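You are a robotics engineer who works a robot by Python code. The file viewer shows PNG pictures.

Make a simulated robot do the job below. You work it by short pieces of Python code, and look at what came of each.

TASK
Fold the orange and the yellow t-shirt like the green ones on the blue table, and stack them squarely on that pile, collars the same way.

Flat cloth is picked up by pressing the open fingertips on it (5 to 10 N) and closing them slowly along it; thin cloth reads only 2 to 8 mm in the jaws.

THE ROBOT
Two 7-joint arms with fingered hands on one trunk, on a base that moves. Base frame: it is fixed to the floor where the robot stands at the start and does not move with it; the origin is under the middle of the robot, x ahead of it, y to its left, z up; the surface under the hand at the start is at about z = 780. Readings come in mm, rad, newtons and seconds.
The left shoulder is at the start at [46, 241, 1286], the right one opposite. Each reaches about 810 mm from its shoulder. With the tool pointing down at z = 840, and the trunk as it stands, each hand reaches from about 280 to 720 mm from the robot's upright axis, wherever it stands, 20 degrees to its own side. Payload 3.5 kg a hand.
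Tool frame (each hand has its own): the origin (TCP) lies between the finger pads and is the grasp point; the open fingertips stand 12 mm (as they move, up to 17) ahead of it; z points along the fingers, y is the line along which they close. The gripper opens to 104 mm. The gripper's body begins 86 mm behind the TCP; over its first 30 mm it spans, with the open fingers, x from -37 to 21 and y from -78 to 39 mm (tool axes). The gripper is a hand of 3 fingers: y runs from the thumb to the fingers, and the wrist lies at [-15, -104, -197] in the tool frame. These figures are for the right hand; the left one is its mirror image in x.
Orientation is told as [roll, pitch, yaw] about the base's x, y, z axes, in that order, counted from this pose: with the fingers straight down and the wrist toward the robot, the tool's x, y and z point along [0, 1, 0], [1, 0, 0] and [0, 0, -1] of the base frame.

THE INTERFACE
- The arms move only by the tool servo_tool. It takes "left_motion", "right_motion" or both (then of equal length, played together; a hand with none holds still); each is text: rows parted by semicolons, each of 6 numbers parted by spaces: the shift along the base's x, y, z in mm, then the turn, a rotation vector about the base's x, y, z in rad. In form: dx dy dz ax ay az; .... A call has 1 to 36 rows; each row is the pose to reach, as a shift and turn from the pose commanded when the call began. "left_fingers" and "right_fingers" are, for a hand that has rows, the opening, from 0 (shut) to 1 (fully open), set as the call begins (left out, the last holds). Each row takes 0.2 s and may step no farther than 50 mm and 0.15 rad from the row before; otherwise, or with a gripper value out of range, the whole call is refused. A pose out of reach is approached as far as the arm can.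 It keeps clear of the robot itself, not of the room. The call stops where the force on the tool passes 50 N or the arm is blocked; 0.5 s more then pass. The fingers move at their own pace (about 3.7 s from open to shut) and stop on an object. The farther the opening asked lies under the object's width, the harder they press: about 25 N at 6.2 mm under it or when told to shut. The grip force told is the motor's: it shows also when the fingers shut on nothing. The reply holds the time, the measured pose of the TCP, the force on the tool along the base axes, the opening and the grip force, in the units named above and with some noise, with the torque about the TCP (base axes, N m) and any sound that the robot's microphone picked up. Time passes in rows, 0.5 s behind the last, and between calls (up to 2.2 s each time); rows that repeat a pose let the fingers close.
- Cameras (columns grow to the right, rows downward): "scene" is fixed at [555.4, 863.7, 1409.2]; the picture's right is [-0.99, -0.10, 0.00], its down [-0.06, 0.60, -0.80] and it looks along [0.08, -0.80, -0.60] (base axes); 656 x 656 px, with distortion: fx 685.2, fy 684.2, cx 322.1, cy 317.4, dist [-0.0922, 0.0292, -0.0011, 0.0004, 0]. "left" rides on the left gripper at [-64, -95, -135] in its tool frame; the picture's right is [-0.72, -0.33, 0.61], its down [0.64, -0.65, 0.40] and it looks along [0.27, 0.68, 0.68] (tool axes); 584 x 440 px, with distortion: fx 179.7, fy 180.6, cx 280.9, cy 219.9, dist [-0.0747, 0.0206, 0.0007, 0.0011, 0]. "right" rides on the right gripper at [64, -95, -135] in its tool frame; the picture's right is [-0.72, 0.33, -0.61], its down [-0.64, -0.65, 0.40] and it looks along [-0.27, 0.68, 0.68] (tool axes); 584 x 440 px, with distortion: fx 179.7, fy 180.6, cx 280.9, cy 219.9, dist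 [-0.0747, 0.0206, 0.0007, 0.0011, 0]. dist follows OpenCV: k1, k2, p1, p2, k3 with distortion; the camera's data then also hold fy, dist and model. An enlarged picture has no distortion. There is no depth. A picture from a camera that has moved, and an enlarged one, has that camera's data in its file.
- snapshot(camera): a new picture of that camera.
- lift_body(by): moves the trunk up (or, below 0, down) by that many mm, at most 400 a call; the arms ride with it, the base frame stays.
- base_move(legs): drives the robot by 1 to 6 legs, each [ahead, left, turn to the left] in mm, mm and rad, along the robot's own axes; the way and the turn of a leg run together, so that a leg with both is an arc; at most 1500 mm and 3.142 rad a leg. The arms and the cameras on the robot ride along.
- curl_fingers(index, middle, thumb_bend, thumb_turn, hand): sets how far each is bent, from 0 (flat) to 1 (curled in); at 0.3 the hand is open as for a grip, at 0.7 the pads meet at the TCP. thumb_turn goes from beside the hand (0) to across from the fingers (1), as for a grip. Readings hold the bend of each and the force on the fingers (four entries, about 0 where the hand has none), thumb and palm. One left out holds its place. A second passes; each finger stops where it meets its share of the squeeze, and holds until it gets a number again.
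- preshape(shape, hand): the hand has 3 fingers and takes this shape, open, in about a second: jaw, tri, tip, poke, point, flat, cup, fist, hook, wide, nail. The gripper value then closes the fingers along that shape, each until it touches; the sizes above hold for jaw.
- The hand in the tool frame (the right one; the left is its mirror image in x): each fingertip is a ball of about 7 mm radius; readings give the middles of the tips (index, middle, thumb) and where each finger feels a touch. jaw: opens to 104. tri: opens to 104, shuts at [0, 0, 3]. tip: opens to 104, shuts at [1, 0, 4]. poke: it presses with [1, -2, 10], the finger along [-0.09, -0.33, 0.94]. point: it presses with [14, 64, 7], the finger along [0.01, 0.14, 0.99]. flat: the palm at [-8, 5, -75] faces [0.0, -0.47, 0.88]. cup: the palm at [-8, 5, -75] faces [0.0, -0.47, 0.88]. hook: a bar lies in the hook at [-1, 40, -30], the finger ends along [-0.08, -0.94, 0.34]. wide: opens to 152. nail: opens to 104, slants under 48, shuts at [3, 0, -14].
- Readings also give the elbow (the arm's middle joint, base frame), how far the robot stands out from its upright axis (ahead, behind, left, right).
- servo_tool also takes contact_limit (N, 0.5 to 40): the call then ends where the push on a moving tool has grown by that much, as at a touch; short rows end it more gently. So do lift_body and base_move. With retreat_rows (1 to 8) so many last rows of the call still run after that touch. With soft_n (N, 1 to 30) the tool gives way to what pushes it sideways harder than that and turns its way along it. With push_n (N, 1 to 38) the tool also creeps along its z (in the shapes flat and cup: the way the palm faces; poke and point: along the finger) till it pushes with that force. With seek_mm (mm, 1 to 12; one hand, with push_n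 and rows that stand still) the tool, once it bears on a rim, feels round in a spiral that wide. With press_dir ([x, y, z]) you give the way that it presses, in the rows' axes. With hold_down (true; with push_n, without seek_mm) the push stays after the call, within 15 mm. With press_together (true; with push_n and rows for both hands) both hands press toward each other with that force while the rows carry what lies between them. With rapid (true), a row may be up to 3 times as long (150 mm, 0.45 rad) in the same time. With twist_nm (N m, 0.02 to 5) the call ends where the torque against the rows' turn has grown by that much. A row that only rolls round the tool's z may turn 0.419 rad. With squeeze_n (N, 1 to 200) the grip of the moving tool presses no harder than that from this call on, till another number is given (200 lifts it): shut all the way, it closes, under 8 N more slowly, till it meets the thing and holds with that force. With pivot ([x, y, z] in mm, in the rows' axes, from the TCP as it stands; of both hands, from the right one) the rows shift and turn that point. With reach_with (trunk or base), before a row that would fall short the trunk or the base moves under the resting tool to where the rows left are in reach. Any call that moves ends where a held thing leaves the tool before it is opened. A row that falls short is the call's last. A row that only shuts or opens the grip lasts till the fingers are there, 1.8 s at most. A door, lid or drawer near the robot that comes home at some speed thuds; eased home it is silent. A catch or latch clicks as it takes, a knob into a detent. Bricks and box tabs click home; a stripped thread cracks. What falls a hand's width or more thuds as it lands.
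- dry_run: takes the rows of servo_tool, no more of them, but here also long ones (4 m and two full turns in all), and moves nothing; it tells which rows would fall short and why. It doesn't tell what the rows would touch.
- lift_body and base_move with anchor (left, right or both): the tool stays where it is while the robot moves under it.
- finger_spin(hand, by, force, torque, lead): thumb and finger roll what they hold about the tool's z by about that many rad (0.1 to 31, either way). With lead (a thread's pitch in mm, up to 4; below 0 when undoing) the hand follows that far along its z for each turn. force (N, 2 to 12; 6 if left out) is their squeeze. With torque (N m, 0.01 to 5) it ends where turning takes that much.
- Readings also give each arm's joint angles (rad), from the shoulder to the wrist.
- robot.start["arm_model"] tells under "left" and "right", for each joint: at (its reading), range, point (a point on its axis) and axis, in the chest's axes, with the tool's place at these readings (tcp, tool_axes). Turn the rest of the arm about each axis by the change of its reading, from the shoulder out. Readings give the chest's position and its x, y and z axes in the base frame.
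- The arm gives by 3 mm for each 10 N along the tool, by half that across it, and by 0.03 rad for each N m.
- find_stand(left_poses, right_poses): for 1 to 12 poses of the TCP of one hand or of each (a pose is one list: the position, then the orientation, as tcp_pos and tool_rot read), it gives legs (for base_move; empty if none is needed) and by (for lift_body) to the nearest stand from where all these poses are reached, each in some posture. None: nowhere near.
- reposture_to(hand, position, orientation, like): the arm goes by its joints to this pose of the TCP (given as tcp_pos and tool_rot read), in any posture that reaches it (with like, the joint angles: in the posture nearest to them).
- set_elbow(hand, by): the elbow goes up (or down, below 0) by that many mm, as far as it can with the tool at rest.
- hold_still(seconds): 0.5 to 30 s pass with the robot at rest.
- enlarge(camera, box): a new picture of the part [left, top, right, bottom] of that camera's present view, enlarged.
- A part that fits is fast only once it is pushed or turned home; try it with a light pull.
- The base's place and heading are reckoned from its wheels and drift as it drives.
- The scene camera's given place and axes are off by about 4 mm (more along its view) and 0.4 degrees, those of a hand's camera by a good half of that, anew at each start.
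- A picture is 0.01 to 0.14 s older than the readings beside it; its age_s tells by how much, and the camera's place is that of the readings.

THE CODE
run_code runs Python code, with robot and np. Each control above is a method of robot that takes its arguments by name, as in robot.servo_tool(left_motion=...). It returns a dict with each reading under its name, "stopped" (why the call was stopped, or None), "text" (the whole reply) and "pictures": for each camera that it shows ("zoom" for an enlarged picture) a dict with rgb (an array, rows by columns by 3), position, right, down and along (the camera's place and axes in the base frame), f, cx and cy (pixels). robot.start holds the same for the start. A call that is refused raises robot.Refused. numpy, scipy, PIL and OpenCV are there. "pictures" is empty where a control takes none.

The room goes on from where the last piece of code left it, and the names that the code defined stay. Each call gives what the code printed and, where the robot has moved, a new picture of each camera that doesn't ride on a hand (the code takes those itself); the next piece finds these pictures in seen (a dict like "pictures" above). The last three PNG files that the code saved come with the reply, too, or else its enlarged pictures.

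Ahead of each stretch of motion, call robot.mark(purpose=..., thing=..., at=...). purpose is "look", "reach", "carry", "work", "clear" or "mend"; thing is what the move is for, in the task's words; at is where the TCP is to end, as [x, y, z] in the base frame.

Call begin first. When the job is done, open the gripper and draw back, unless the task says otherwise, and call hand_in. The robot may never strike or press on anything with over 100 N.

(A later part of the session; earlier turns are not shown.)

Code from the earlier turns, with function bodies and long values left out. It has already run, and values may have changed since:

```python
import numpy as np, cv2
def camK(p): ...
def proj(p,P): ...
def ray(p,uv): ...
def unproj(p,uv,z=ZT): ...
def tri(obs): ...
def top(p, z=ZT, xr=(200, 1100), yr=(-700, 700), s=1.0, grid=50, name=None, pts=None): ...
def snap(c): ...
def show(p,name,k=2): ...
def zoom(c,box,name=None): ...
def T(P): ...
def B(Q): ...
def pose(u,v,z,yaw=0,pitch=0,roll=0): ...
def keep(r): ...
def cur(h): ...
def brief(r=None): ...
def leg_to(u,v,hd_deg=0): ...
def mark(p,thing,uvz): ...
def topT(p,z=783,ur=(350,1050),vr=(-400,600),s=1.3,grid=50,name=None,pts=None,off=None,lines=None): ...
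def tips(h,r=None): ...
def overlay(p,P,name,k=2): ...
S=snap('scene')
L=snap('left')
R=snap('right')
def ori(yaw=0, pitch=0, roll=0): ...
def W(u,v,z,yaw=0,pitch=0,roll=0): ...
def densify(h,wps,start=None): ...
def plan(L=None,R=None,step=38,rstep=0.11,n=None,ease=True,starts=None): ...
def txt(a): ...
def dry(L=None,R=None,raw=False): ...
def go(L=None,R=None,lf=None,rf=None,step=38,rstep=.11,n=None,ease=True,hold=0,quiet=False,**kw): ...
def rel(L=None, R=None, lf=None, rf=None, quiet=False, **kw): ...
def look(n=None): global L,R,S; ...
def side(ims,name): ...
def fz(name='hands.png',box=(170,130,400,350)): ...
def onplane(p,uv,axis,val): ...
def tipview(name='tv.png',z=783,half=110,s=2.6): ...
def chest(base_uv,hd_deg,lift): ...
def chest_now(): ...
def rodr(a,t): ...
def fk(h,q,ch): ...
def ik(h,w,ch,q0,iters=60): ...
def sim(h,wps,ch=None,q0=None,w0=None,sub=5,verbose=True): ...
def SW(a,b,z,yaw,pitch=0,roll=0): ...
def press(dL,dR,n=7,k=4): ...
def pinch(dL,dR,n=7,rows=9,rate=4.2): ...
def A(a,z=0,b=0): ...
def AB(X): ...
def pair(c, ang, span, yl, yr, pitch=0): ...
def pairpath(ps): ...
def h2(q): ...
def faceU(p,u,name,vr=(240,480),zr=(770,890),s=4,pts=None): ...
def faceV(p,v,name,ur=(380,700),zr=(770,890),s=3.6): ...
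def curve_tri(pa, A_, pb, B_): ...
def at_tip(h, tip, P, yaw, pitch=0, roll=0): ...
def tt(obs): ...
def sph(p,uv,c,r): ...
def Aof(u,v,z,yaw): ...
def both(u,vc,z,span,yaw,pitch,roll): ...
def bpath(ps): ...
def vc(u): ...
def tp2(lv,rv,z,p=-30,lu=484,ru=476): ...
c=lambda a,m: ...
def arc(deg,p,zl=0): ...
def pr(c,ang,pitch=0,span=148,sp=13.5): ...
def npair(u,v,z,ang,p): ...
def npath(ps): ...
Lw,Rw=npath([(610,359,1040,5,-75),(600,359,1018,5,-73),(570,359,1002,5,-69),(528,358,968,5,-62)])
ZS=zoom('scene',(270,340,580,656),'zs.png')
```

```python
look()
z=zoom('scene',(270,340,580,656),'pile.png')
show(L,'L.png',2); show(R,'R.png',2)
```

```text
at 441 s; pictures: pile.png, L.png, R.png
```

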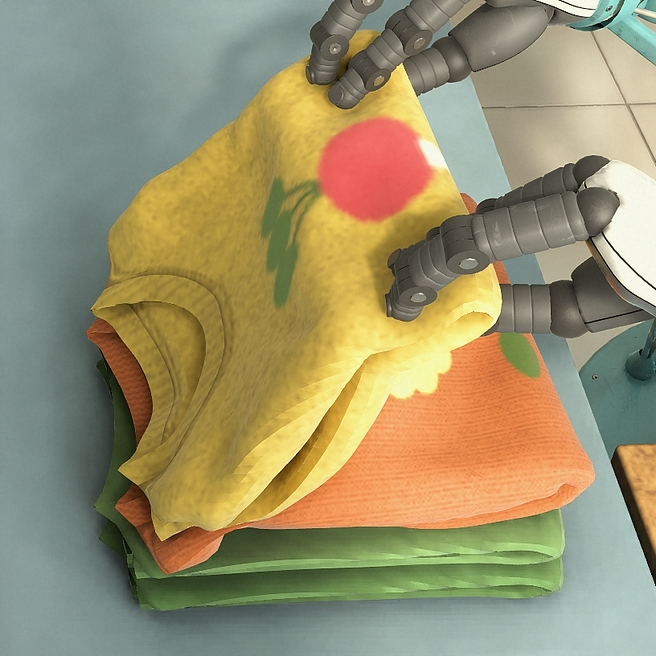

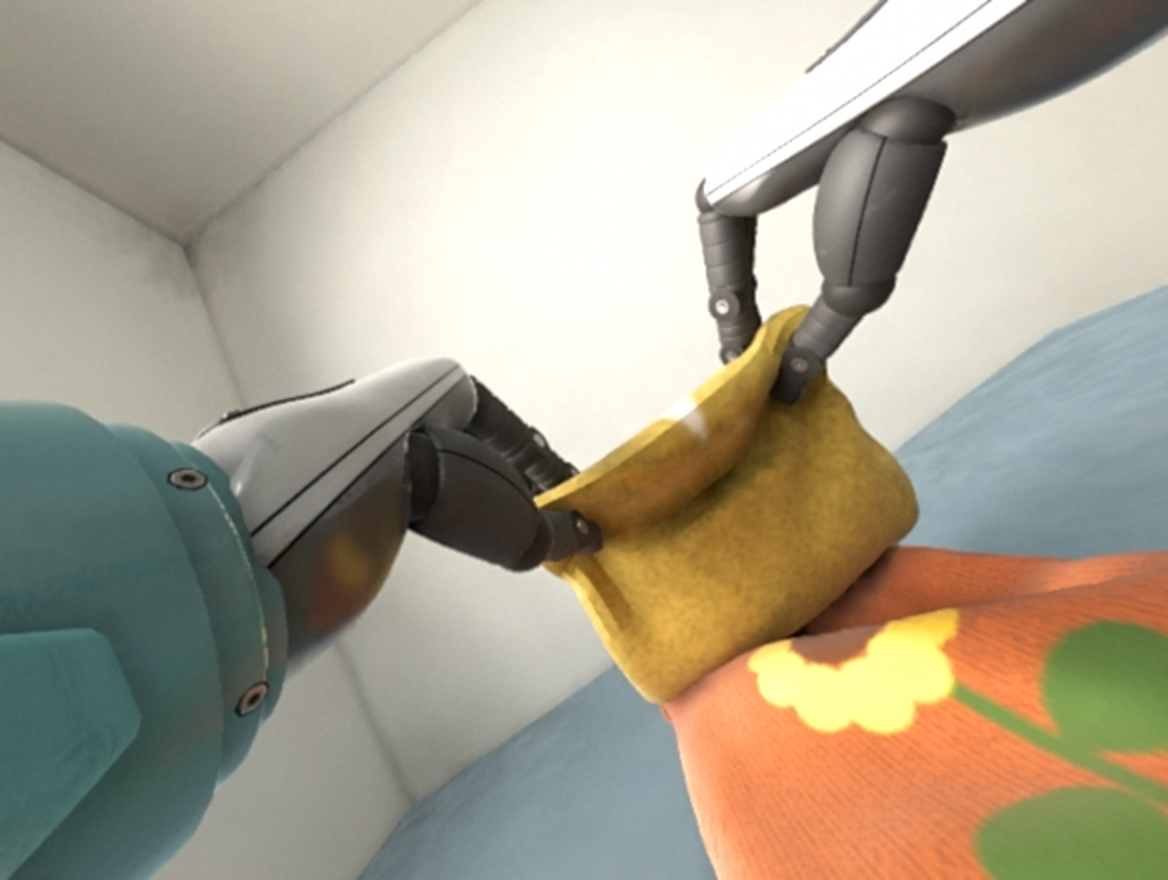

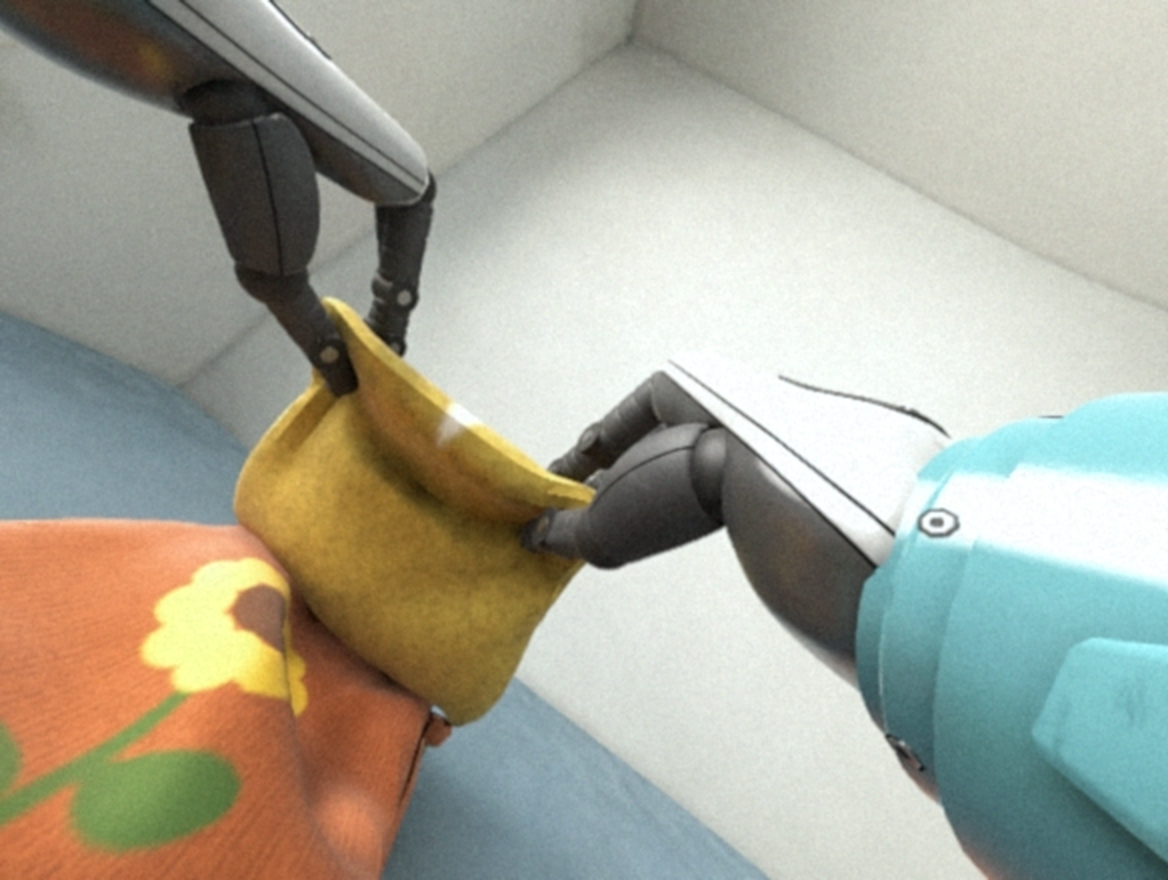

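```python
def ray_plane(p,uv,z):
    return unproj(p,uv,z) if False else None
import inspect
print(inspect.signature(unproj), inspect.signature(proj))
for name,obs in {'yel right low':[(L,(915/2,512/2)),(R,(470/2,718/2))],
                 'yel left low':[(L,(652/2,697/2)),(R,(237/2,510/2))],
                 'flower':[(L,(790/2,722/2)),(R,(150/2,612/2))]}.items():
    print(name, tt(obs))
topT(z,850,(400,720),(230,500),3,name='top850.png')
```

```text
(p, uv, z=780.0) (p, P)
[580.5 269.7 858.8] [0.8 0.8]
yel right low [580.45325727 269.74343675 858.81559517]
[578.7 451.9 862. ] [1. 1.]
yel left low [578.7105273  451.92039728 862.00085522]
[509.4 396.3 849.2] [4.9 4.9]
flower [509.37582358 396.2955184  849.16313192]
at 441 s; pictures: top850.png
```

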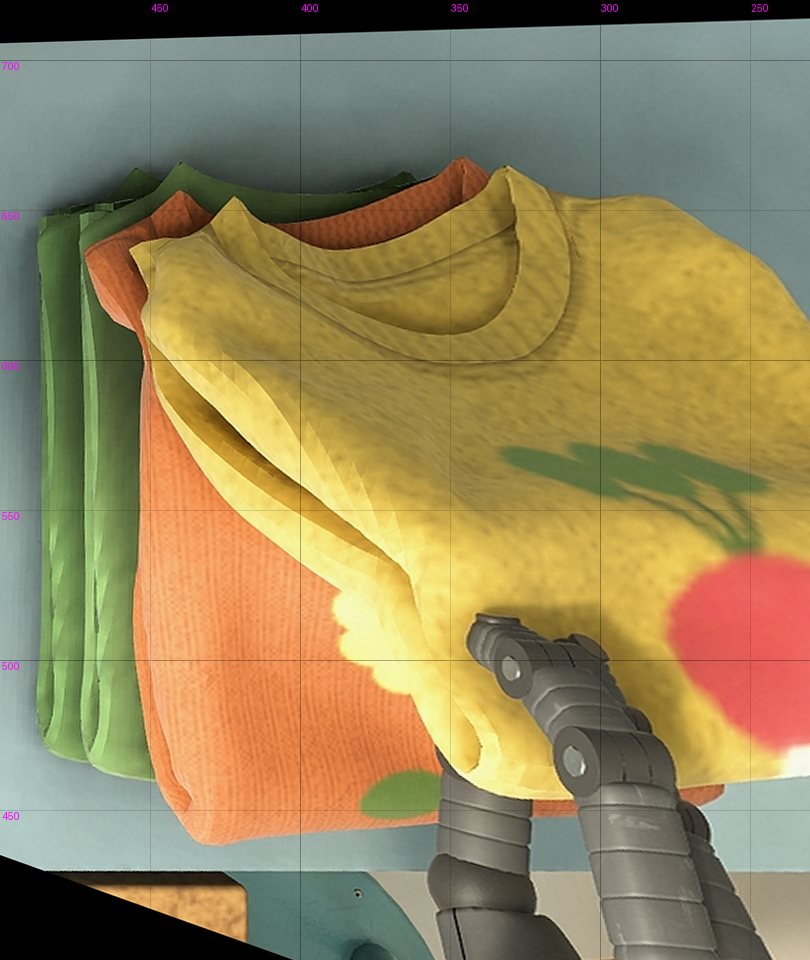

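```python
mark('carry','yellow t-shirt',(463,360,899))
Lw,Rw=npath([(508,359,948,5,-59),(488,360,926,4.5,-56),(465,360,900,4,-52)])
print(dry(Lw,Rw))
r=go(Lw,Rw,step=16)
look()
z=zoom('scene',(270,340,580,656),'pile.png')
show(L,'L.png',2); show(R,'R.png',2)
```

```text
every row is in reach
None
t 442.6 stopped: None
  left uvz [461.1 418.9 900.1] rpy [ -0.4 -52.  -13.9] F [1.1, 0.4, 0.4] w 0.0 gf 25.0 ff [0.1, 0.0, 0.0, 0.0, 0.0, 0.0] elb [   6.  576. 1040.]
     q [0.297, 0.902, -0.803, 1.77, -1.794, -0.328, 2.606] tips [[-6.3, 2.7, 4.0], [14.2, 3.7, 3.8], [1.1, -13.9, 3.7]]
  right uvz [468.9 300.2 900.4] rpy [  0.4 -51.6  21.9] F [0.1, 2.2, -0.7] w 0.0 gf 25.3 ff [0.1, 0.1, 0.0, 0.0, 0.0, 0.1] elb [205. -69. 949.]
     q [0.382, -0.019, -1.108, 1.497, -1.253, -0.972, 1.475] tips [[5.6, 4.0, 4.1], [-13.6, 3.0, 4.8], [-0.1, -14.1, 3.8]]
  base uv [ 7.1 95.1] hdg 14.22 chest [  43.  106. 1237.] pitch 5.9 travel [-332.0, 422.0]
  > left joints allow a turn about the tool's z of: [1.222, -3.142]
  > right joints allow a turn about the tool's z of: [0.175, -2.443]
at 443 s; pictures: scene, pile.png, L.png, R.png
```

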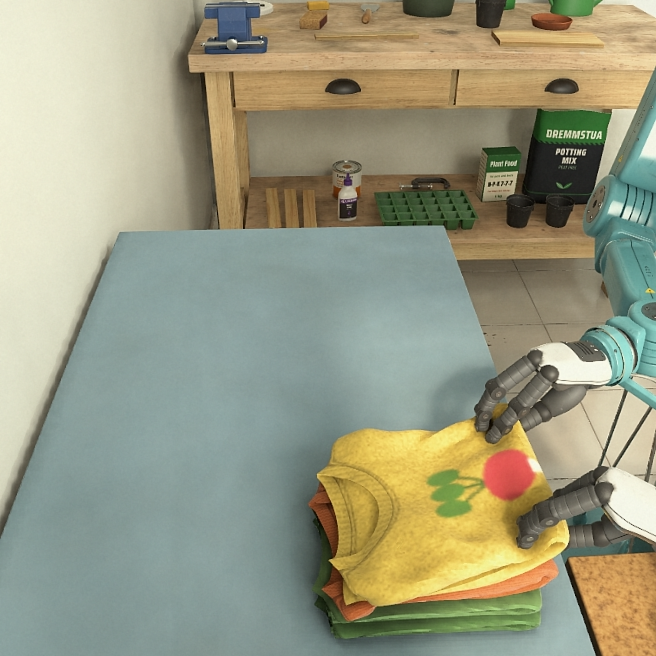

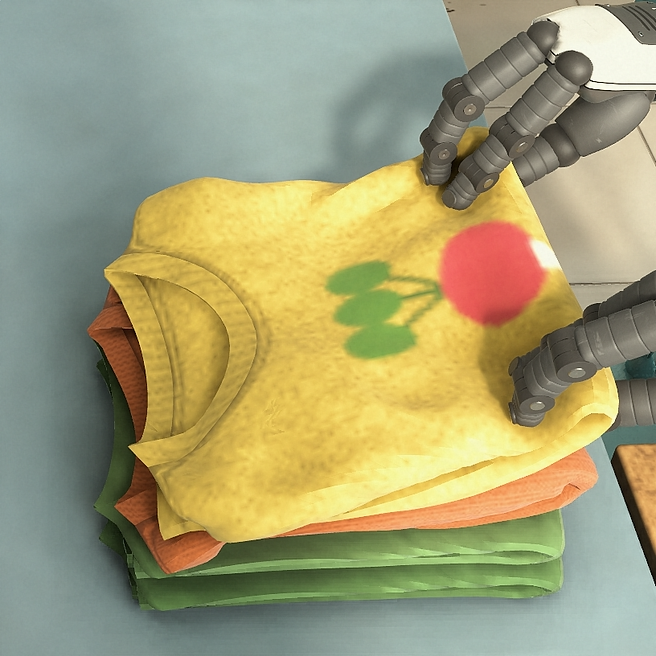

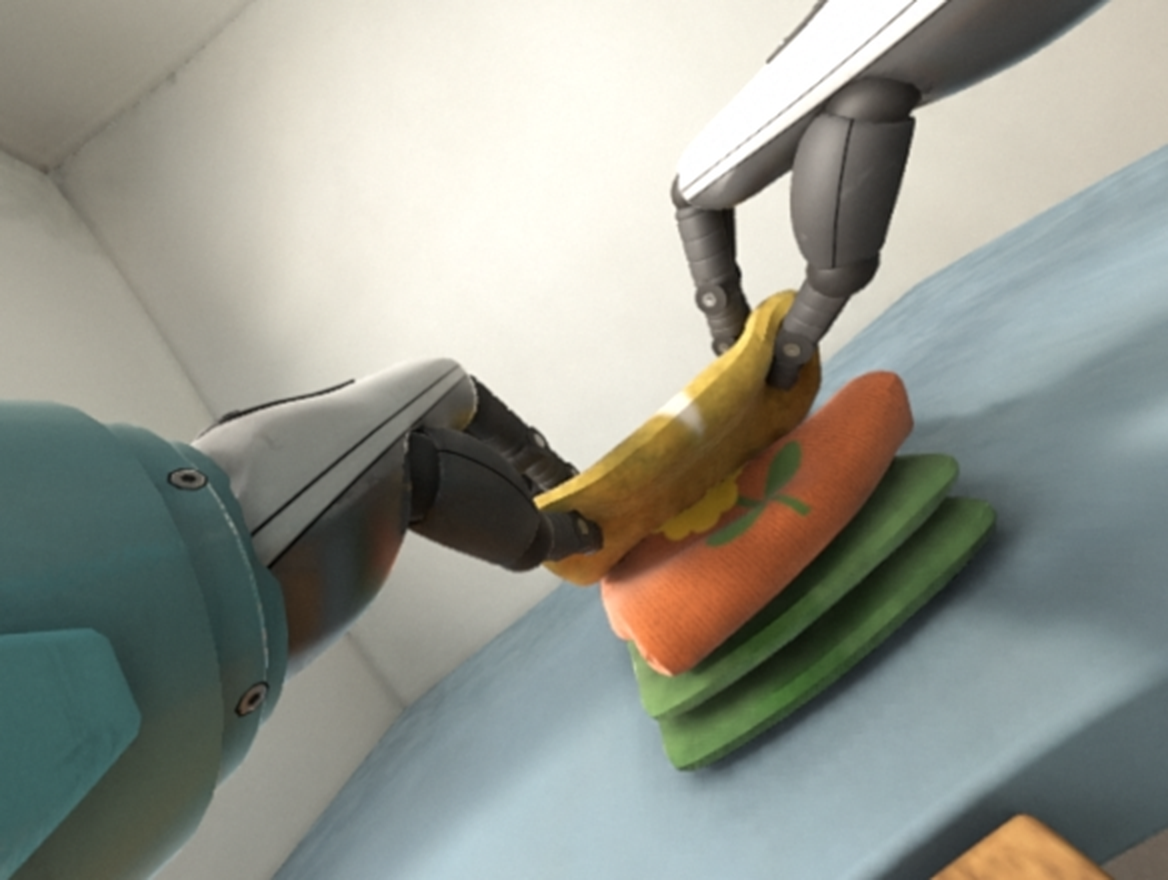

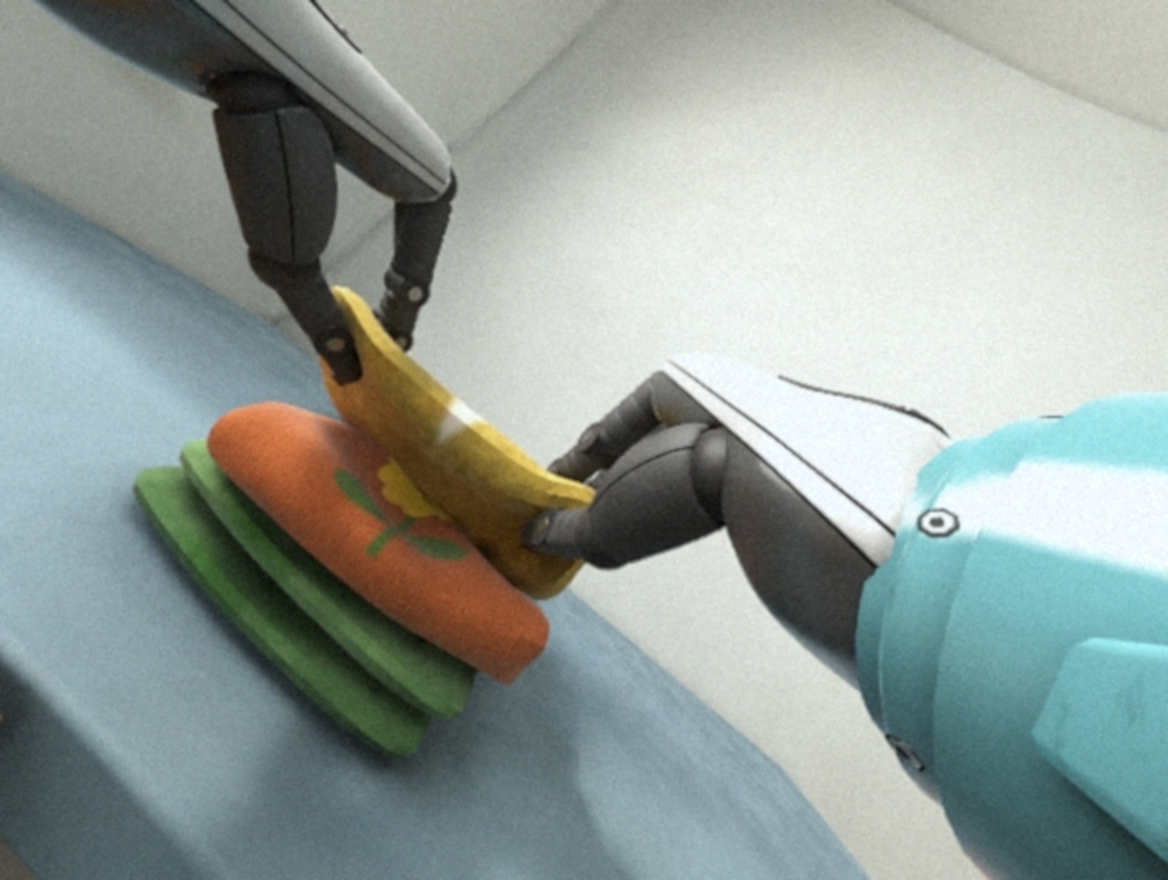

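```python
for name,obs in {'white spot':[(L,(682/2,405/2)),(R,(460/2,410/2))],
                 'stem end':[(L,(807/2,512/2)),(R,(372/2,555/2))],
                 'leaf tip R':[(L,(795/2,444/2)),(R,(466/2,555/2))],
                 'leaf tip L':[(L,(708/2,545/2)),(R,(337/2,472/2))],
                 'orange R corner':[(L,(912/2,425/2)),(R,(508/2,683/2))],
                 'green1 R corner':[(L,(995/2,512/2)),(R,(408/2,755/2))],
                 'green1 L corner':[(L,(683/2,768/2)),(R,(136/2,485/2))],
                 'green2 R corner':[(L,(957/2,465/2)),(R,(455/2,715/2))],
                 'green2 L corner':[(L,(655/2,715/2)),(R,(182/2,452/2))],
                 'yel R corner':[(L,(792/2,292/2)),(R,(594/2,492/2))],
                 'yel L corner':[(L,(535/2,500/2)),(R,(336/2,288/2))],
                 }.items():
    print(name, end=' '); tt(obs)
print(tips('left')); print(tips('right'))
topT(z,880,(400,720),(230,500),3,name='top880.png')
```

```text
white spot [438.2 354.5 908.3] [1.5 1.5]
stem end [440.2 343.7 840.6] [0.5 0.5]
leaf tip R [466.9 316.8 857.7] [1.2 1.2]
leaf tip L [447.3 383.1 853.1] [0.1 0.1]
orange R corner [471.2 263.6 825.5] [0.4 0.4]
green1 R corner [447.2 281.  788.4] [0.7 0.7]
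green1 L corner [443.3 451.5 788.8] [0.1 0.1]
green2 R corner [451.1 275.9 810. ] [0.9 0.9]
green2 L corner [444.5 447.  812.1] [0.1 0.1]
yel R corner [432.1 290.2 916. ] [2.6 2.6]
yel L corner [423.1 425.3 915. ] [0.1 0.1]
[[403.19010524 471.50606506 899.79424334]
 [405.90639165 491.83423262 900.6172815 ]
 [393.613197   479.95826233 886.86160286]]
[[425.32093558 369.50023697 901.01480311]
 [434.88725176 352.85930821 899.71284882]
 [418.22553216 358.86723233 886.98681456]]
at 443 s; pictures: top880.png
```

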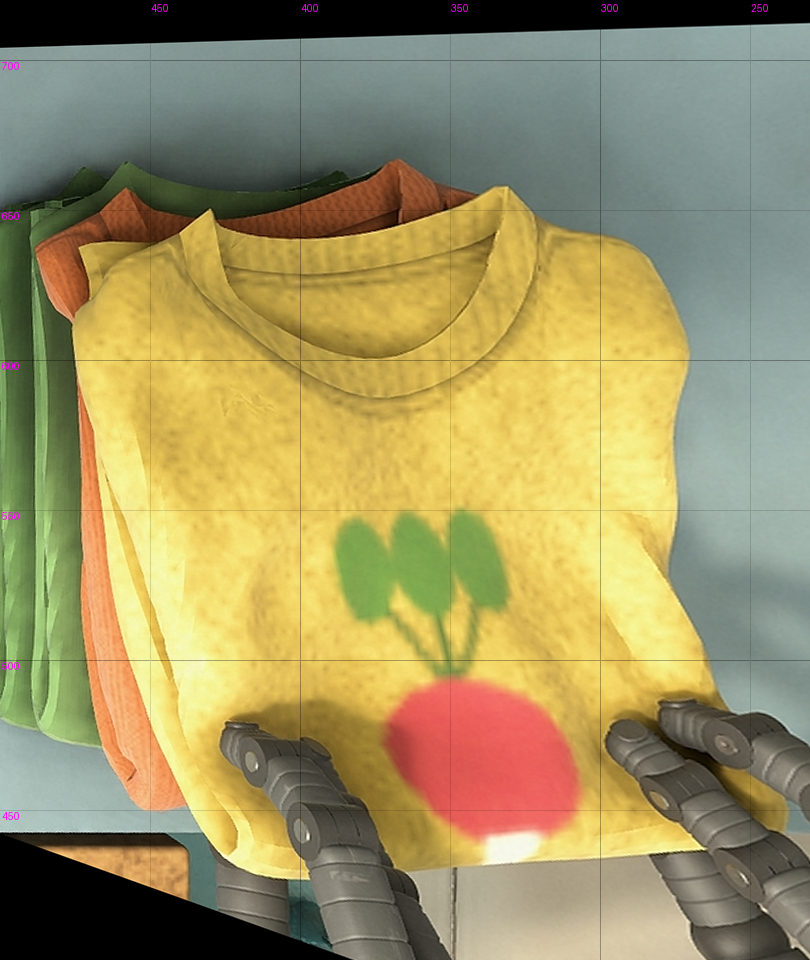

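```python
mark('clear','yellow t-shirt',(395,360,960))
ps=[(465,360,898),(465,360,896),(464,360,895),(462,360,895),(457,360,895),(449,360,895),(439,360,895),(428,360,896),(417,360,898),(407,360,903),(400,360,915),(396,360,935),(395,360,952),(395,360,960)]
Lw,Rw=npath([(u,v,z_,4,-52) for u,v,z_ in ps])
print(dry(Lw,Rw))
print(Lw[0], Rw[0])
import dis
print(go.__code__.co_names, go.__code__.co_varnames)
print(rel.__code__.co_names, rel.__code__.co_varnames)
print(rel.__doc__, go.__doc__)
```

```text
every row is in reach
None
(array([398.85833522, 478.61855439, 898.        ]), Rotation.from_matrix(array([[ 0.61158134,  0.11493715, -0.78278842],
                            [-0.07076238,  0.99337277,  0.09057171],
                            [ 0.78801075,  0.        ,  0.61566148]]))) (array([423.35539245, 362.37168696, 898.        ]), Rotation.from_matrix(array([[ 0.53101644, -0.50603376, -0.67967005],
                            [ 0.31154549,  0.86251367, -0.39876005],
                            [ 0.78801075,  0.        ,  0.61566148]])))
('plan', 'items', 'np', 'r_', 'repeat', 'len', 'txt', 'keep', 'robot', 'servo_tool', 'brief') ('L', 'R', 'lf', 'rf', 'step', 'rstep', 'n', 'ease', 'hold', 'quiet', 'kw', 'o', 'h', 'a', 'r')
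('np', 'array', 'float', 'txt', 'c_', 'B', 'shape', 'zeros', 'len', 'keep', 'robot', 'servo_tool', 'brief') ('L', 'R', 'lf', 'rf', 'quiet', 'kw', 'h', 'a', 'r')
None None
at 443 s; pictures: scene
```

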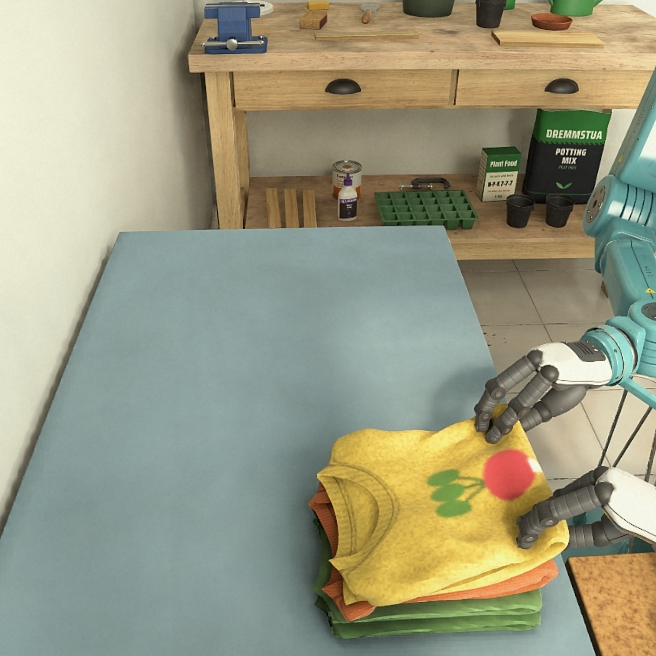

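```python
rows=[(u-465,v-360,z_-900) for u,v,z_ in ps[:10]]
r=rel(rows,rows,lf=0.4,rf=0.4)
look()
z=zoom('scene',(270,340,580,656),'pile.png')
show(L,'L.png',2); show(R,'R.png',2)
```

```text
t 447.9 stopped: None
  left uvz [403.  418.8 902.9] rpy [ -0.4 -52.  -13.8] F [0.6, 1.3, 0.1] w 41.7 gf 0.1 ff [0.0, 0.0, 0.0, 0.0, 0.0, 0.0] elb [ -34.  592. 1066.]
     q [0.124, 1.042, -0.778, 1.932, -1.752, -0.449, 2.555] tips [[-5.9, 27.7, 3.9], [11.1, 28.0, 4.4], [-0.3, -28.4, 3.2]]
  right uvz [411.4 300.3 903.2] rpy [  0.1 -51.9  22.1] F [0.4, 1.1, -0.6] w 42.3 gf 0.0 ff [0.0, 0.0, 0.0, 0.0, 0.0, 0.0] elb [172. -73. 941.]
     q [0.272, -0.03, -1.176, 1.588, -1.342, -1.052, 1.436] tips [[6.8, 28.6, 4.0], [-11.3, 28.7, 3.7], [-0.2, -29.7, 3.8]]
  base uv [ 7.2 95.1] hdg 14.22 chest [  43.  106. 1237.] pitch 6.0 travel [-332.0, 422.0]
  > left joints allow a turn about the tool's z of: [0.873, -2.967]
  > right joints allow a turn about the tool's z of: [0.0, -4.363]
at 448 s; pictures: scene, pile.png, L.png, R.png
```

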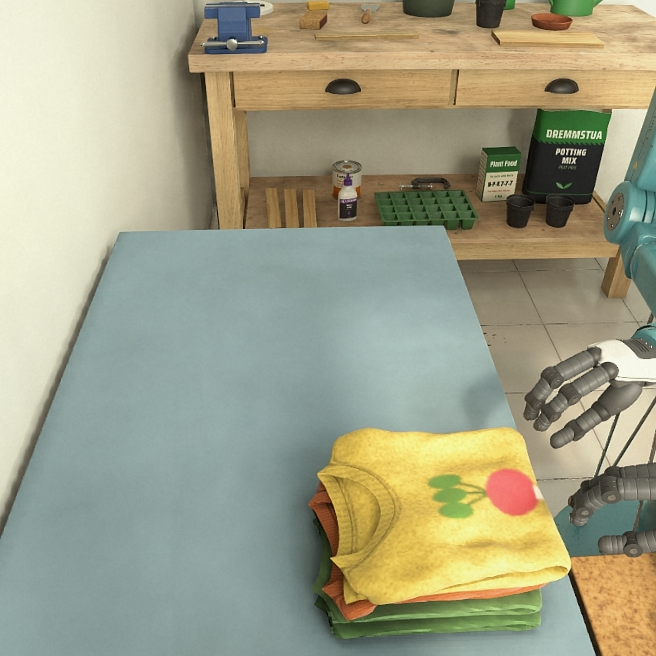

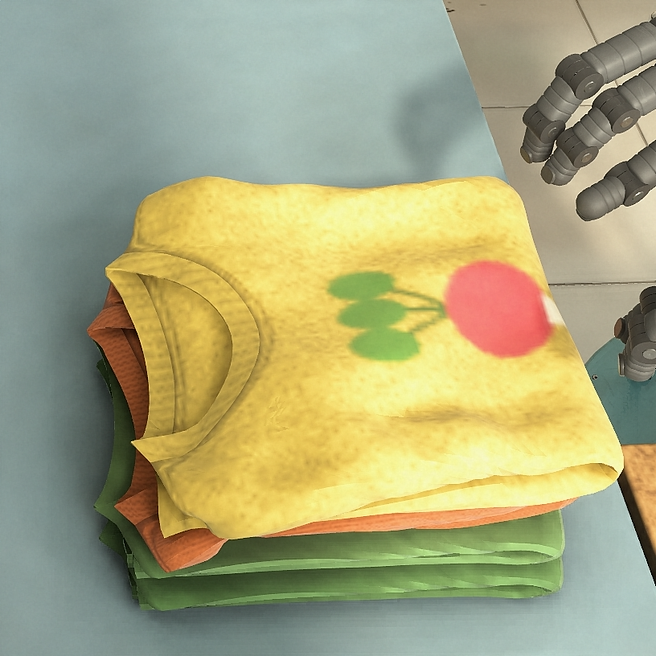

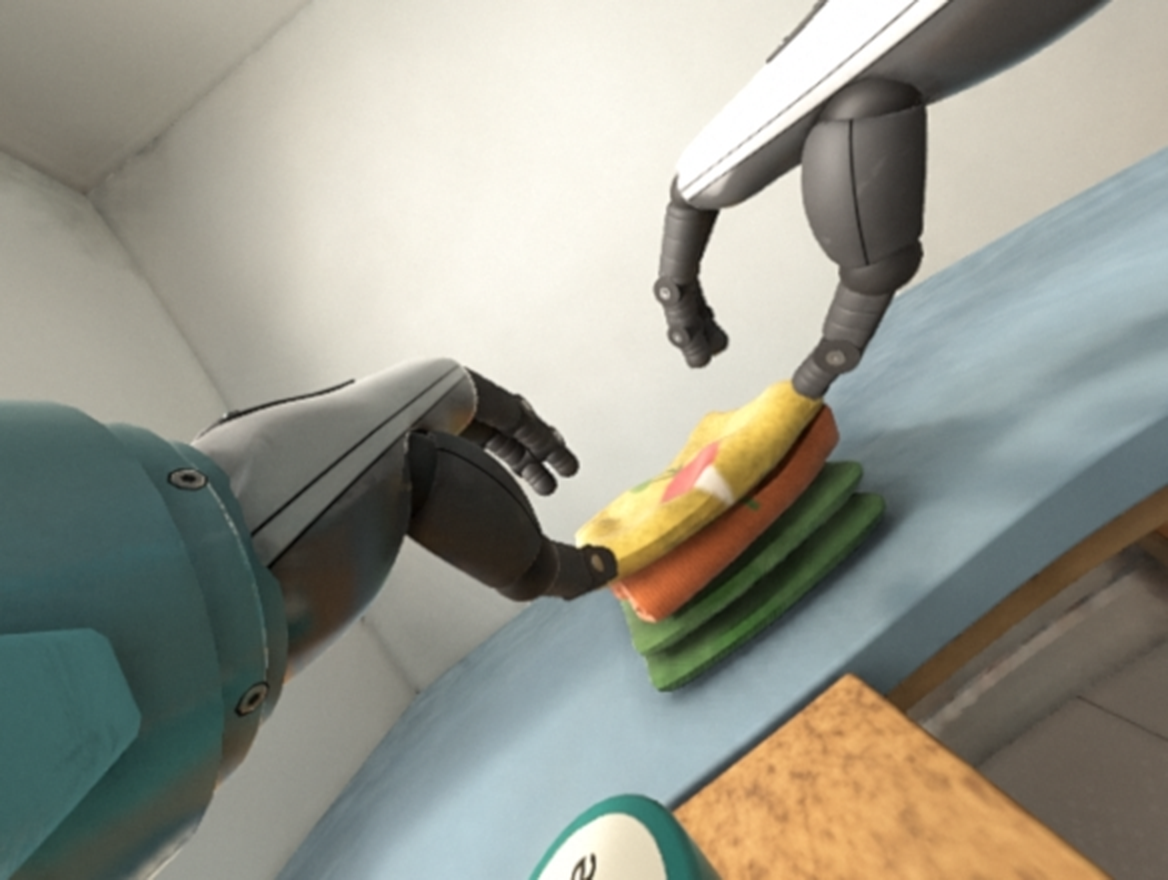

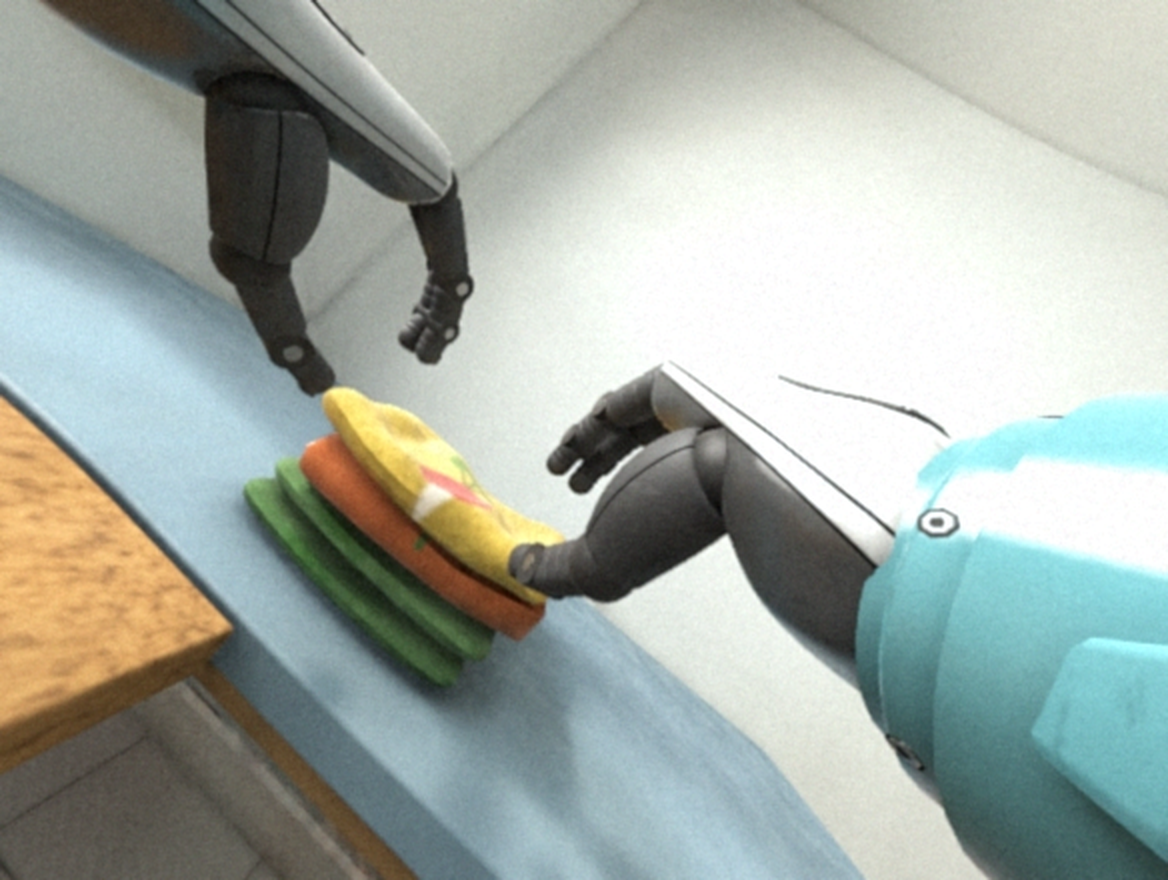

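```python
z2=zoom('scene',(295,410,585,656),'pile2.png')
zl=zoom('left',(260,160,470,370),'zl.png')
zr=zoom('right',(100,170,310,380),'zr.png')
```

```text
at 448 s; pictures: pile2.png, zl.png, zr.png
```

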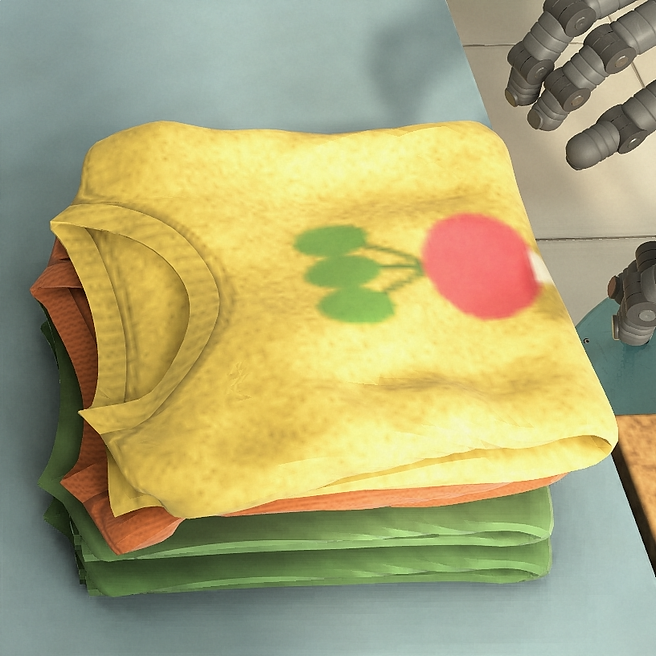

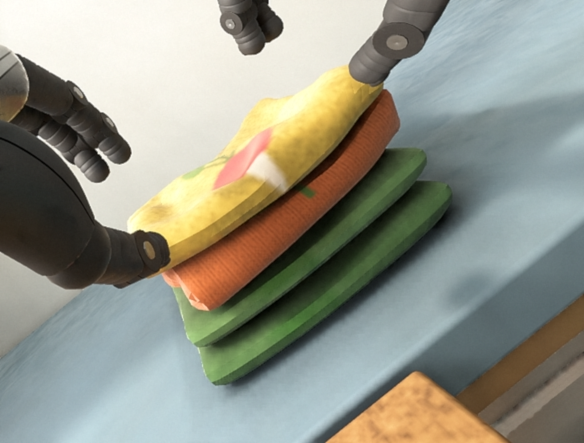

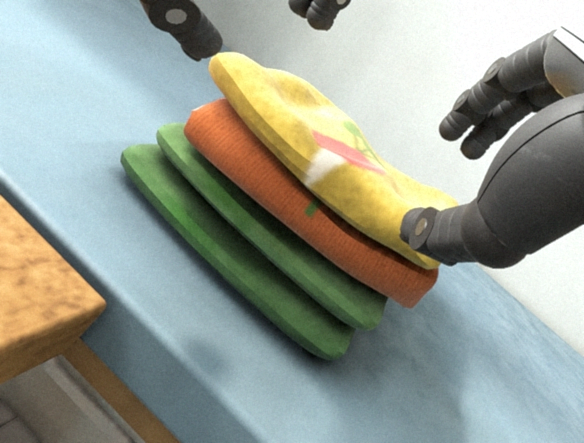

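```python
import copy
def shifted(p,du=-9.5):
    q=dict(p); q['position']=np.array(p['position'],float)+B(np.array([du,0,0])); return q
zs=shifted(z2)
for name,obs in {'white spot':[(zl,(262,167)),(zr,(325,163)),(zs,(542,270))],
                 'white spot(h)':[(zl,(262,167)),(zr,(325,163))],
                 'stem end':[(zl,(312,195)),(zr,(309,214))],
                 'radish top':[(zr,(378,170)),(zs,(445,216))],
                 'yel L nose':[(zr,(213,60)),(zs,(616,440))],
                 'g1 L':[(zl,(220,381)),(zr,(124,156)),(zs,(549,570))],
                 'g2 L':[(zl,(197,343)),(zr,(160,132)),(zs,(552,535))],
                 'or L':[(zl,(205,308)),(zr,(186,125))],
                 'or R':[(zl,(399,125)),(zr,(412,305))],
                 'g1 R':[(zl,(450,192)),(zr,(335,360))],
                 'g2 R':[(zl,(426,158)),(zr,(368,329))],
                 }.items():
    print(name, end=' '); tt(obs)
topT(z2,880,(400,720),(230,500),3,name='top880.png')
```

```text
white spot [428.9 354.7 867.3] [1.5 1.8 0.9]
white spot(h) [435.1 354.7 866. ] [0.7 0.7]
stem end [438.2 343.5 837.9] [0.5 0.5]
radish top [467.6 333.2 877.3] [1.5 1.5]
yel L nose [424.7 440.3 869.3] [1.1 1.1]
g1 L [440.  450.2 791.4] [1.6 1.5 2.2]
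g2 L [442.3 446.9 813.2] [0.8 2.  2.3]
or L [430.8 428.5 830.8] [1.4 1.4]
or R [471.  264.4 826.7] [0.9 0.9]
g1 R [447.8 282.  788.4] [0.4 0.4]
g2 R [448.8 278.3 810.5] [0.1 0.1]
at 448 s; pictures: top880.png
```

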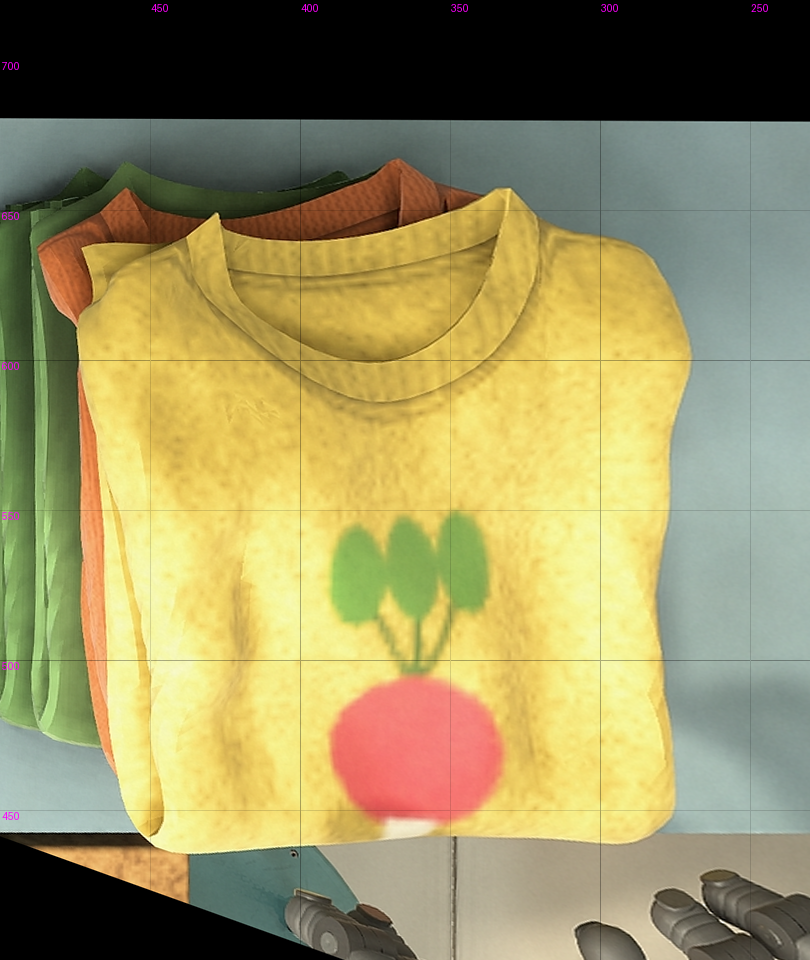

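```python
mark('clear','yellow t-shirt',(385,360,1020))
Lw=[W(396,421,935,-14,-50),W(388,428,985,-14,-42),W(385,435,1020,-14,-34)]
Rw=[W(404,298,935,22,-50),W(394,288,985,22,-42),W(390,278,1020,22,-34)]
print(dry(Lw,Rw))
print(sim('left',Lw)); print(sim('right',Rw))
```

```text
right hand would fall short: row 2, 3 (row 2: the arm would meet the robot's body; short by 8.0 mm and 0.017 rad; the last pose is in reach with the trunk moved by 50.0 mm; with reach_with the robot looks for a place from which the rows are in reach)
None
left [396. 421. 935.] err 0/0.00 worst 0 q [ 0.07  1.12 -0.69  2.07 -1.48 -0.4   2.33] elb [ -44.  605. 1088.] wr [188. 489. 982.]
left [388. 428. 985.] err 0/0.00 worst 0 q [ 0.26  1.36 -0.76  2.28 -0.76 -0.41  1.86] elb [ -35.  634. 1156.] wr [ 188.  493. 1062.]
left [ 385.  435. 1020.] err 0/0.00 worst 0 q [ 0.57  1.47 -0.9   2.38 -0.06 -0.42  1.37] elb [ -31.  643. 1197.] wr [ 198.  497. 1125.]
[(array([ 0.07223929,  1.12456464, -0.68548195,  2.0743137 , -1.47771894,
       -0.39652643,  2.32898723]), np.float64(0.018741641672149006), np.float64(9.478911800189481e-05), array([[ -18.5124    ,  279.13255   , 1235.226     ],
       [ -43.5972    ,  341.26165   , 1235.226     ],
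       [ -75.31042285,  416.51453164, 1196.20544803],
       [-126.22396332,  592.84778455, 1088.02539272],
       [ -46.15531717,  580.7526299 , 1041.03120858],
       [ 118.96010084,  509.73575048,  981.72985244],
       [ 173.56645779,  503.84970195,  978.87737356]])), (array([ 0.25684847,  1.35671278, -0.7637859 ,  2.28405377, -0.76440187,
       -0.40858998,  1.85589951]), np.float64(0.04206224657769231), np.float64(0.00017701807858386937), array([[ -18.5124    ,  279.13255   , 1235.226     ],
       [ -43.5972    ,  341.26165   , 1235.226     ],
       [ -73.9939327 ,  424.36963839, 1216.24269432],
       [-121.5641827 ,  623.06418923, 1155.86218236],
       [ -39.24903611,  604.09386913, 1115.48608932],
       [ 118.61519691,  514.6501525 , 1061.61453244],
       [ 172.30046892,  508.87427946, 1051.16824786]])), (array([ 0.57399273,  1.47293716, -0.89808799,  2.37674661, -0.06181629,
       -0.41913082,  1.37485297]), np.float64(0.06831180088647962), np.float64(0.0002242754103583761), array([[ -18.5124    ,  279.13255   , 1235.226     ],
       [ -43.5972    ,  341.26165   , 1235.226     ],
       [ -73.61263763,  426.28186273, 1227.361402  ],
       [-118.60524125,  632.31245484, 1197.1123337 ],
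       [ -32.10256648,  612.78910176, 1167.07649235],
       [ 127.27786985,  519.77645581, 1125.00169316],
       [ 179.00143454,  514.2327151 , 1107.15557513]]))]
right [404. 298. 935.] err 0/0.00 worst 0 q [ 0.25 -0.04 -1.16  1.73 -1.25 -1.08  1.25] elb [165. -71. 940.] wr [207. 202. 982.]
right [394. 288. 985.] err 0/0.00 worst 0 q [ 0.24 -0.11 -1.1   1.96 -1.01 -1.21  0.88] elb [158. -53. 943.] wr [ 205.  196. 1062.]
right [ 390.  278. 1020.] err 0/0.00 worst 0 q [ 0.27 -0.21 -1.04  2.08 -0.84 -1.4   0.63] elb [159. -23. 952.] wr [ 213.  190. 1125.]
[(array([ 0.25144926, -0.04162738, -1.15719288,  1.72658584, -1.24889899,
       -1.08025763,  1.25484583]), np.float64(0.08000592999495654), np.float64(0.00030865963218099194), array([[ 111.4044    ,  -42.64055   , 1235.226     ],
       [ 136.4892    , -104.76965   , 1235.226     ],
       [ 147.40700892,  -96.25754891, 1145.76827988],
       [ 173.4718542 ,  -47.95041359,  939.97295001],
       [ 177.16896826,   45.37849122,  934.4790206 ],
       [ 177.53989922,  228.80271289,  981.68122812],
       [ 225.17153561,  256.15364749,  978.75589612]])), (array([ 0.23939809, -0.10810739, -1.1017606 ,  1.95663064, -1.00575639,
       -1.21346106,  0.88480132]), np.float64(0.0023073745947749407), np.float64(9.901530995863028e-06), array([[ 111.4044    ,  -42.64055   , 1235.226     ],
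       [ 136.4892    , -104.76965   , 1235.226     ],
       [ 144.10340168,  -91.12065565, 1146.06266655],
       [ 163.91049578,  -31.12323451,  942.65950506],
       [ 169.9837006 ,   59.77041833,  964.00166763],
       [ 176.49635784,  221.89044582, 1061.70968552],
       [ 223.30319872,  248.77845549, 1051.1485149 ]])), (array([ 0.26798159, -0.21079381, -1.0373956 ,  2.07790105, -0.84254215,
       -1.40023538,  0.6318688 ]), np.float64(0.001607874639320127), np.float64(6.7694281070403174e-06), array([[ 1.11404400e+02, -4.26405500e+01,  1.23522600e+03],
       [ 1.36489200e+02, -1.04769650e+02,  1.23522600e+03],
       [ 1.42803459e+02, -8.17530043e+01,  1.14790607e+03],
       [ 1.61054648e+02, -7.04565321e-01,  9.51786066e+02],
       [ 1.71049653e+02,  8.26075767e+01,  9.93176009e+02],
       [ 1.84942591e+02,  2.17759144e+02,  1.12513435e+03],
       [ 2.30009342e+02,  2.43668265e+02,  1.10716018e+03]]))]
at 448 s; pictures: scene
```

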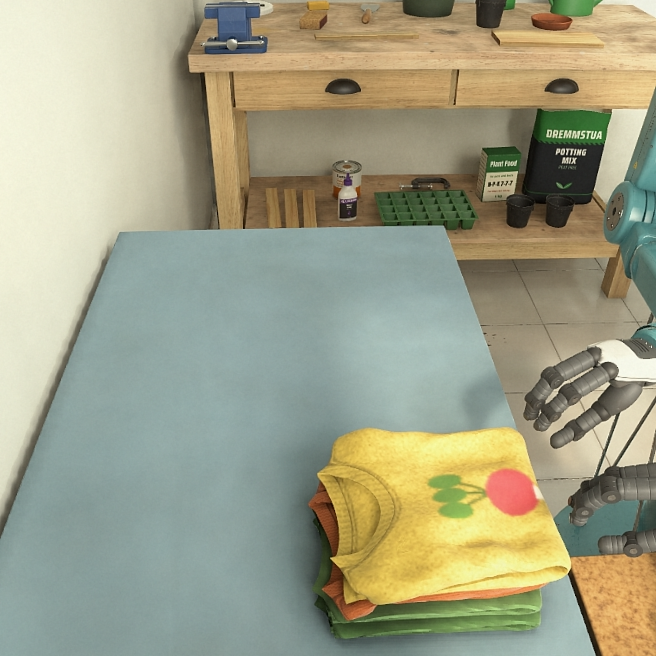

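```python
Lw=[W(399,421,935,-14,-51),W(398,426,985,-14,-46),W(400,432,1030,-14,-40)]
Rw=[W(407,285,935,21,-51),W(410,235,985,17,-46),W(415,180,1030,14,-40)]
d=robot.dry_run
import io,contextlib
buf=io.StringIO()
with contextlib.redirect_stdout(buf): dry(Lw,Rw)
print(buf.getvalue())
if 'every row is in reach' in buf.getvalue():
    mark('clear','yellow t-shirt',(400,432,1030))
    r=go(Lw,Rw,lf=1.0,rf=1.0,step=20)
    look()
    z2=zoom('scene',(295,410,585,656),'pile2.png')
    show(L,'L.png',2); show(R,'R.png',2)
```

```text
right hand would fall short: row 2, 3 (row 2: the arm would meet the robot's body; short by 35.0 mm and 0.052 rad; the last pose is in reach with the trunk moved by 100.0 mm; with reach_with the robot looks for a place from which the rows are in reach)
at 448 s; pictures: scene
```

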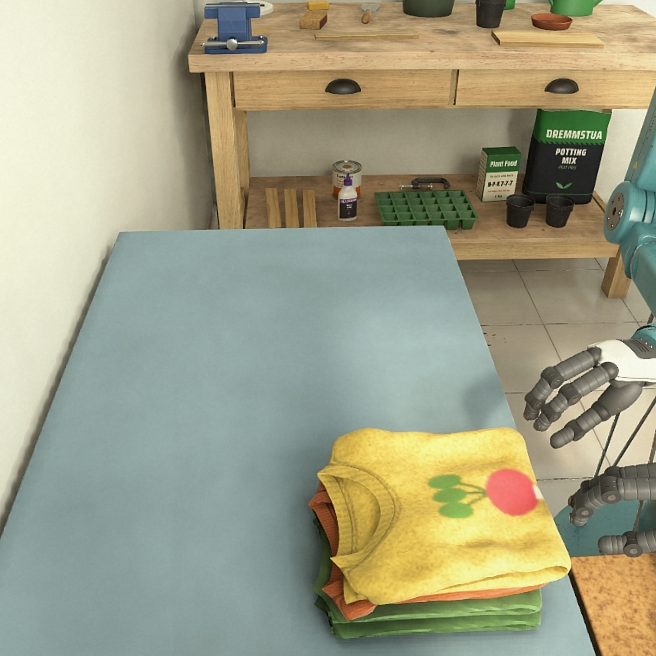

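```python
Lw=[W(401,420,945,-14,-52)]
Rw=[W(410,297,945,22,-52)]
buf=io.StringIO()
with contextlib.redirect_stdout(buf): dry(Lw,Rw)
print(buf.getvalue())
if 'every row is in reach' in buf.getvalue():
    mark('clear','yellow t-shirt',(401,420,1055))
    r=go(Lw,Rw,lf=1.0,rf=1.0,step=12)
    r=robot.lift_body(by=110); keep(r); brief()
    look()
    z2=zoom('scene',(295,410,585,656),'pile2.png')
    show(L,'L.png',2); show(R,'R.png',2)
```

```text
every row is in reach

t 450.1 stopped: None
  left uvz [401.1 420.2 945.5] rpy [  0.4 -51.9 -14.5] F [0.5, 0.9, -0.3] w 97.9 gf 0.0 ff [0.0, 0.0, 0.0, 0.0, 0.0, 0.1] elb [ -41.  604. 1087.]
     q [0.086, 1.121, -0.682, 2.075, -1.511, -0.405, 2.36] tips [[-6.4, 58.8, 2.9], [10.9, 59.2, 4.5], [0.2, -58.4, 1.9]]
  right uvz [409.9 296.9 945.4] rpy [  0.2 -51.9  22.1] F [0.2, 1.2, -0.7] w 97.8 gf 0.1 ff [0.1, 0.0, 0.0, 0.1, 0.0, 0.0] elb [169. -73. 940.]
     q [0.262, -0.033, -1.15, 1.74, -1.265, -1.065, 1.262] tips [[6.4, 56.3, 4.4], [-11.1, 58.8, 4.1], [0.8, -58.6, 1.4]]
  base uv [ 7.1 95.1] hdg 14.22 chest [  43.  106. 1237.] pitch 5.9 travel [-332.0, 422.0]
  > left joints allow a turn about the tool's z of: [0.698, -2.618]
  > right joints allow a turn about the tool's z of: [0.0, -4.189]
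t 452.1 stopped: None
  left uvz [ 401.   420.3 1054.5] rpy [  0.4 -51.9 -14.5] F [0.5, 1.5, -0.4] w 97.9 gf 0.2 ff [0.1, 0.1, 0.0, 0.1, 0.0, 0.1] elb [ -63.  578. 1167.]
     q [-0.019, 0.984, -0.52, 2.005, -1.592, -0.237, 2.386] tips [[-6.4, 58.8, 2.9], [10.9, 59.2, 4.5], [-0.1, -58.9, 1.0]]
  right uvz [ 409.8  297.2 1054.1] rpy [  0.1 -51.9  22.1] F [0.1, 1.4, -0.6] w 97.8 gf 0.0 ff [0.0, 0.0, 0.0, 0.0, 0.1, 0.0] elb [ 181.  -77. 1060.]
     q [0.318, -0.01, -1.196, 1.684, -1.182, -1.115, 1.318] tips [[6.4, 56.3, 4.4], [-11.1, 58.8, 4.1], [0.8, -58.6, 1.4]]
  base uv [ 7.2 95.1] hdg 14.22 chest [  21.  101. 1348.] pitch 2.4 travel [-442.0, 312.0]
at 453 s; pictures: scene, pile2.png, L.png, R.png
```

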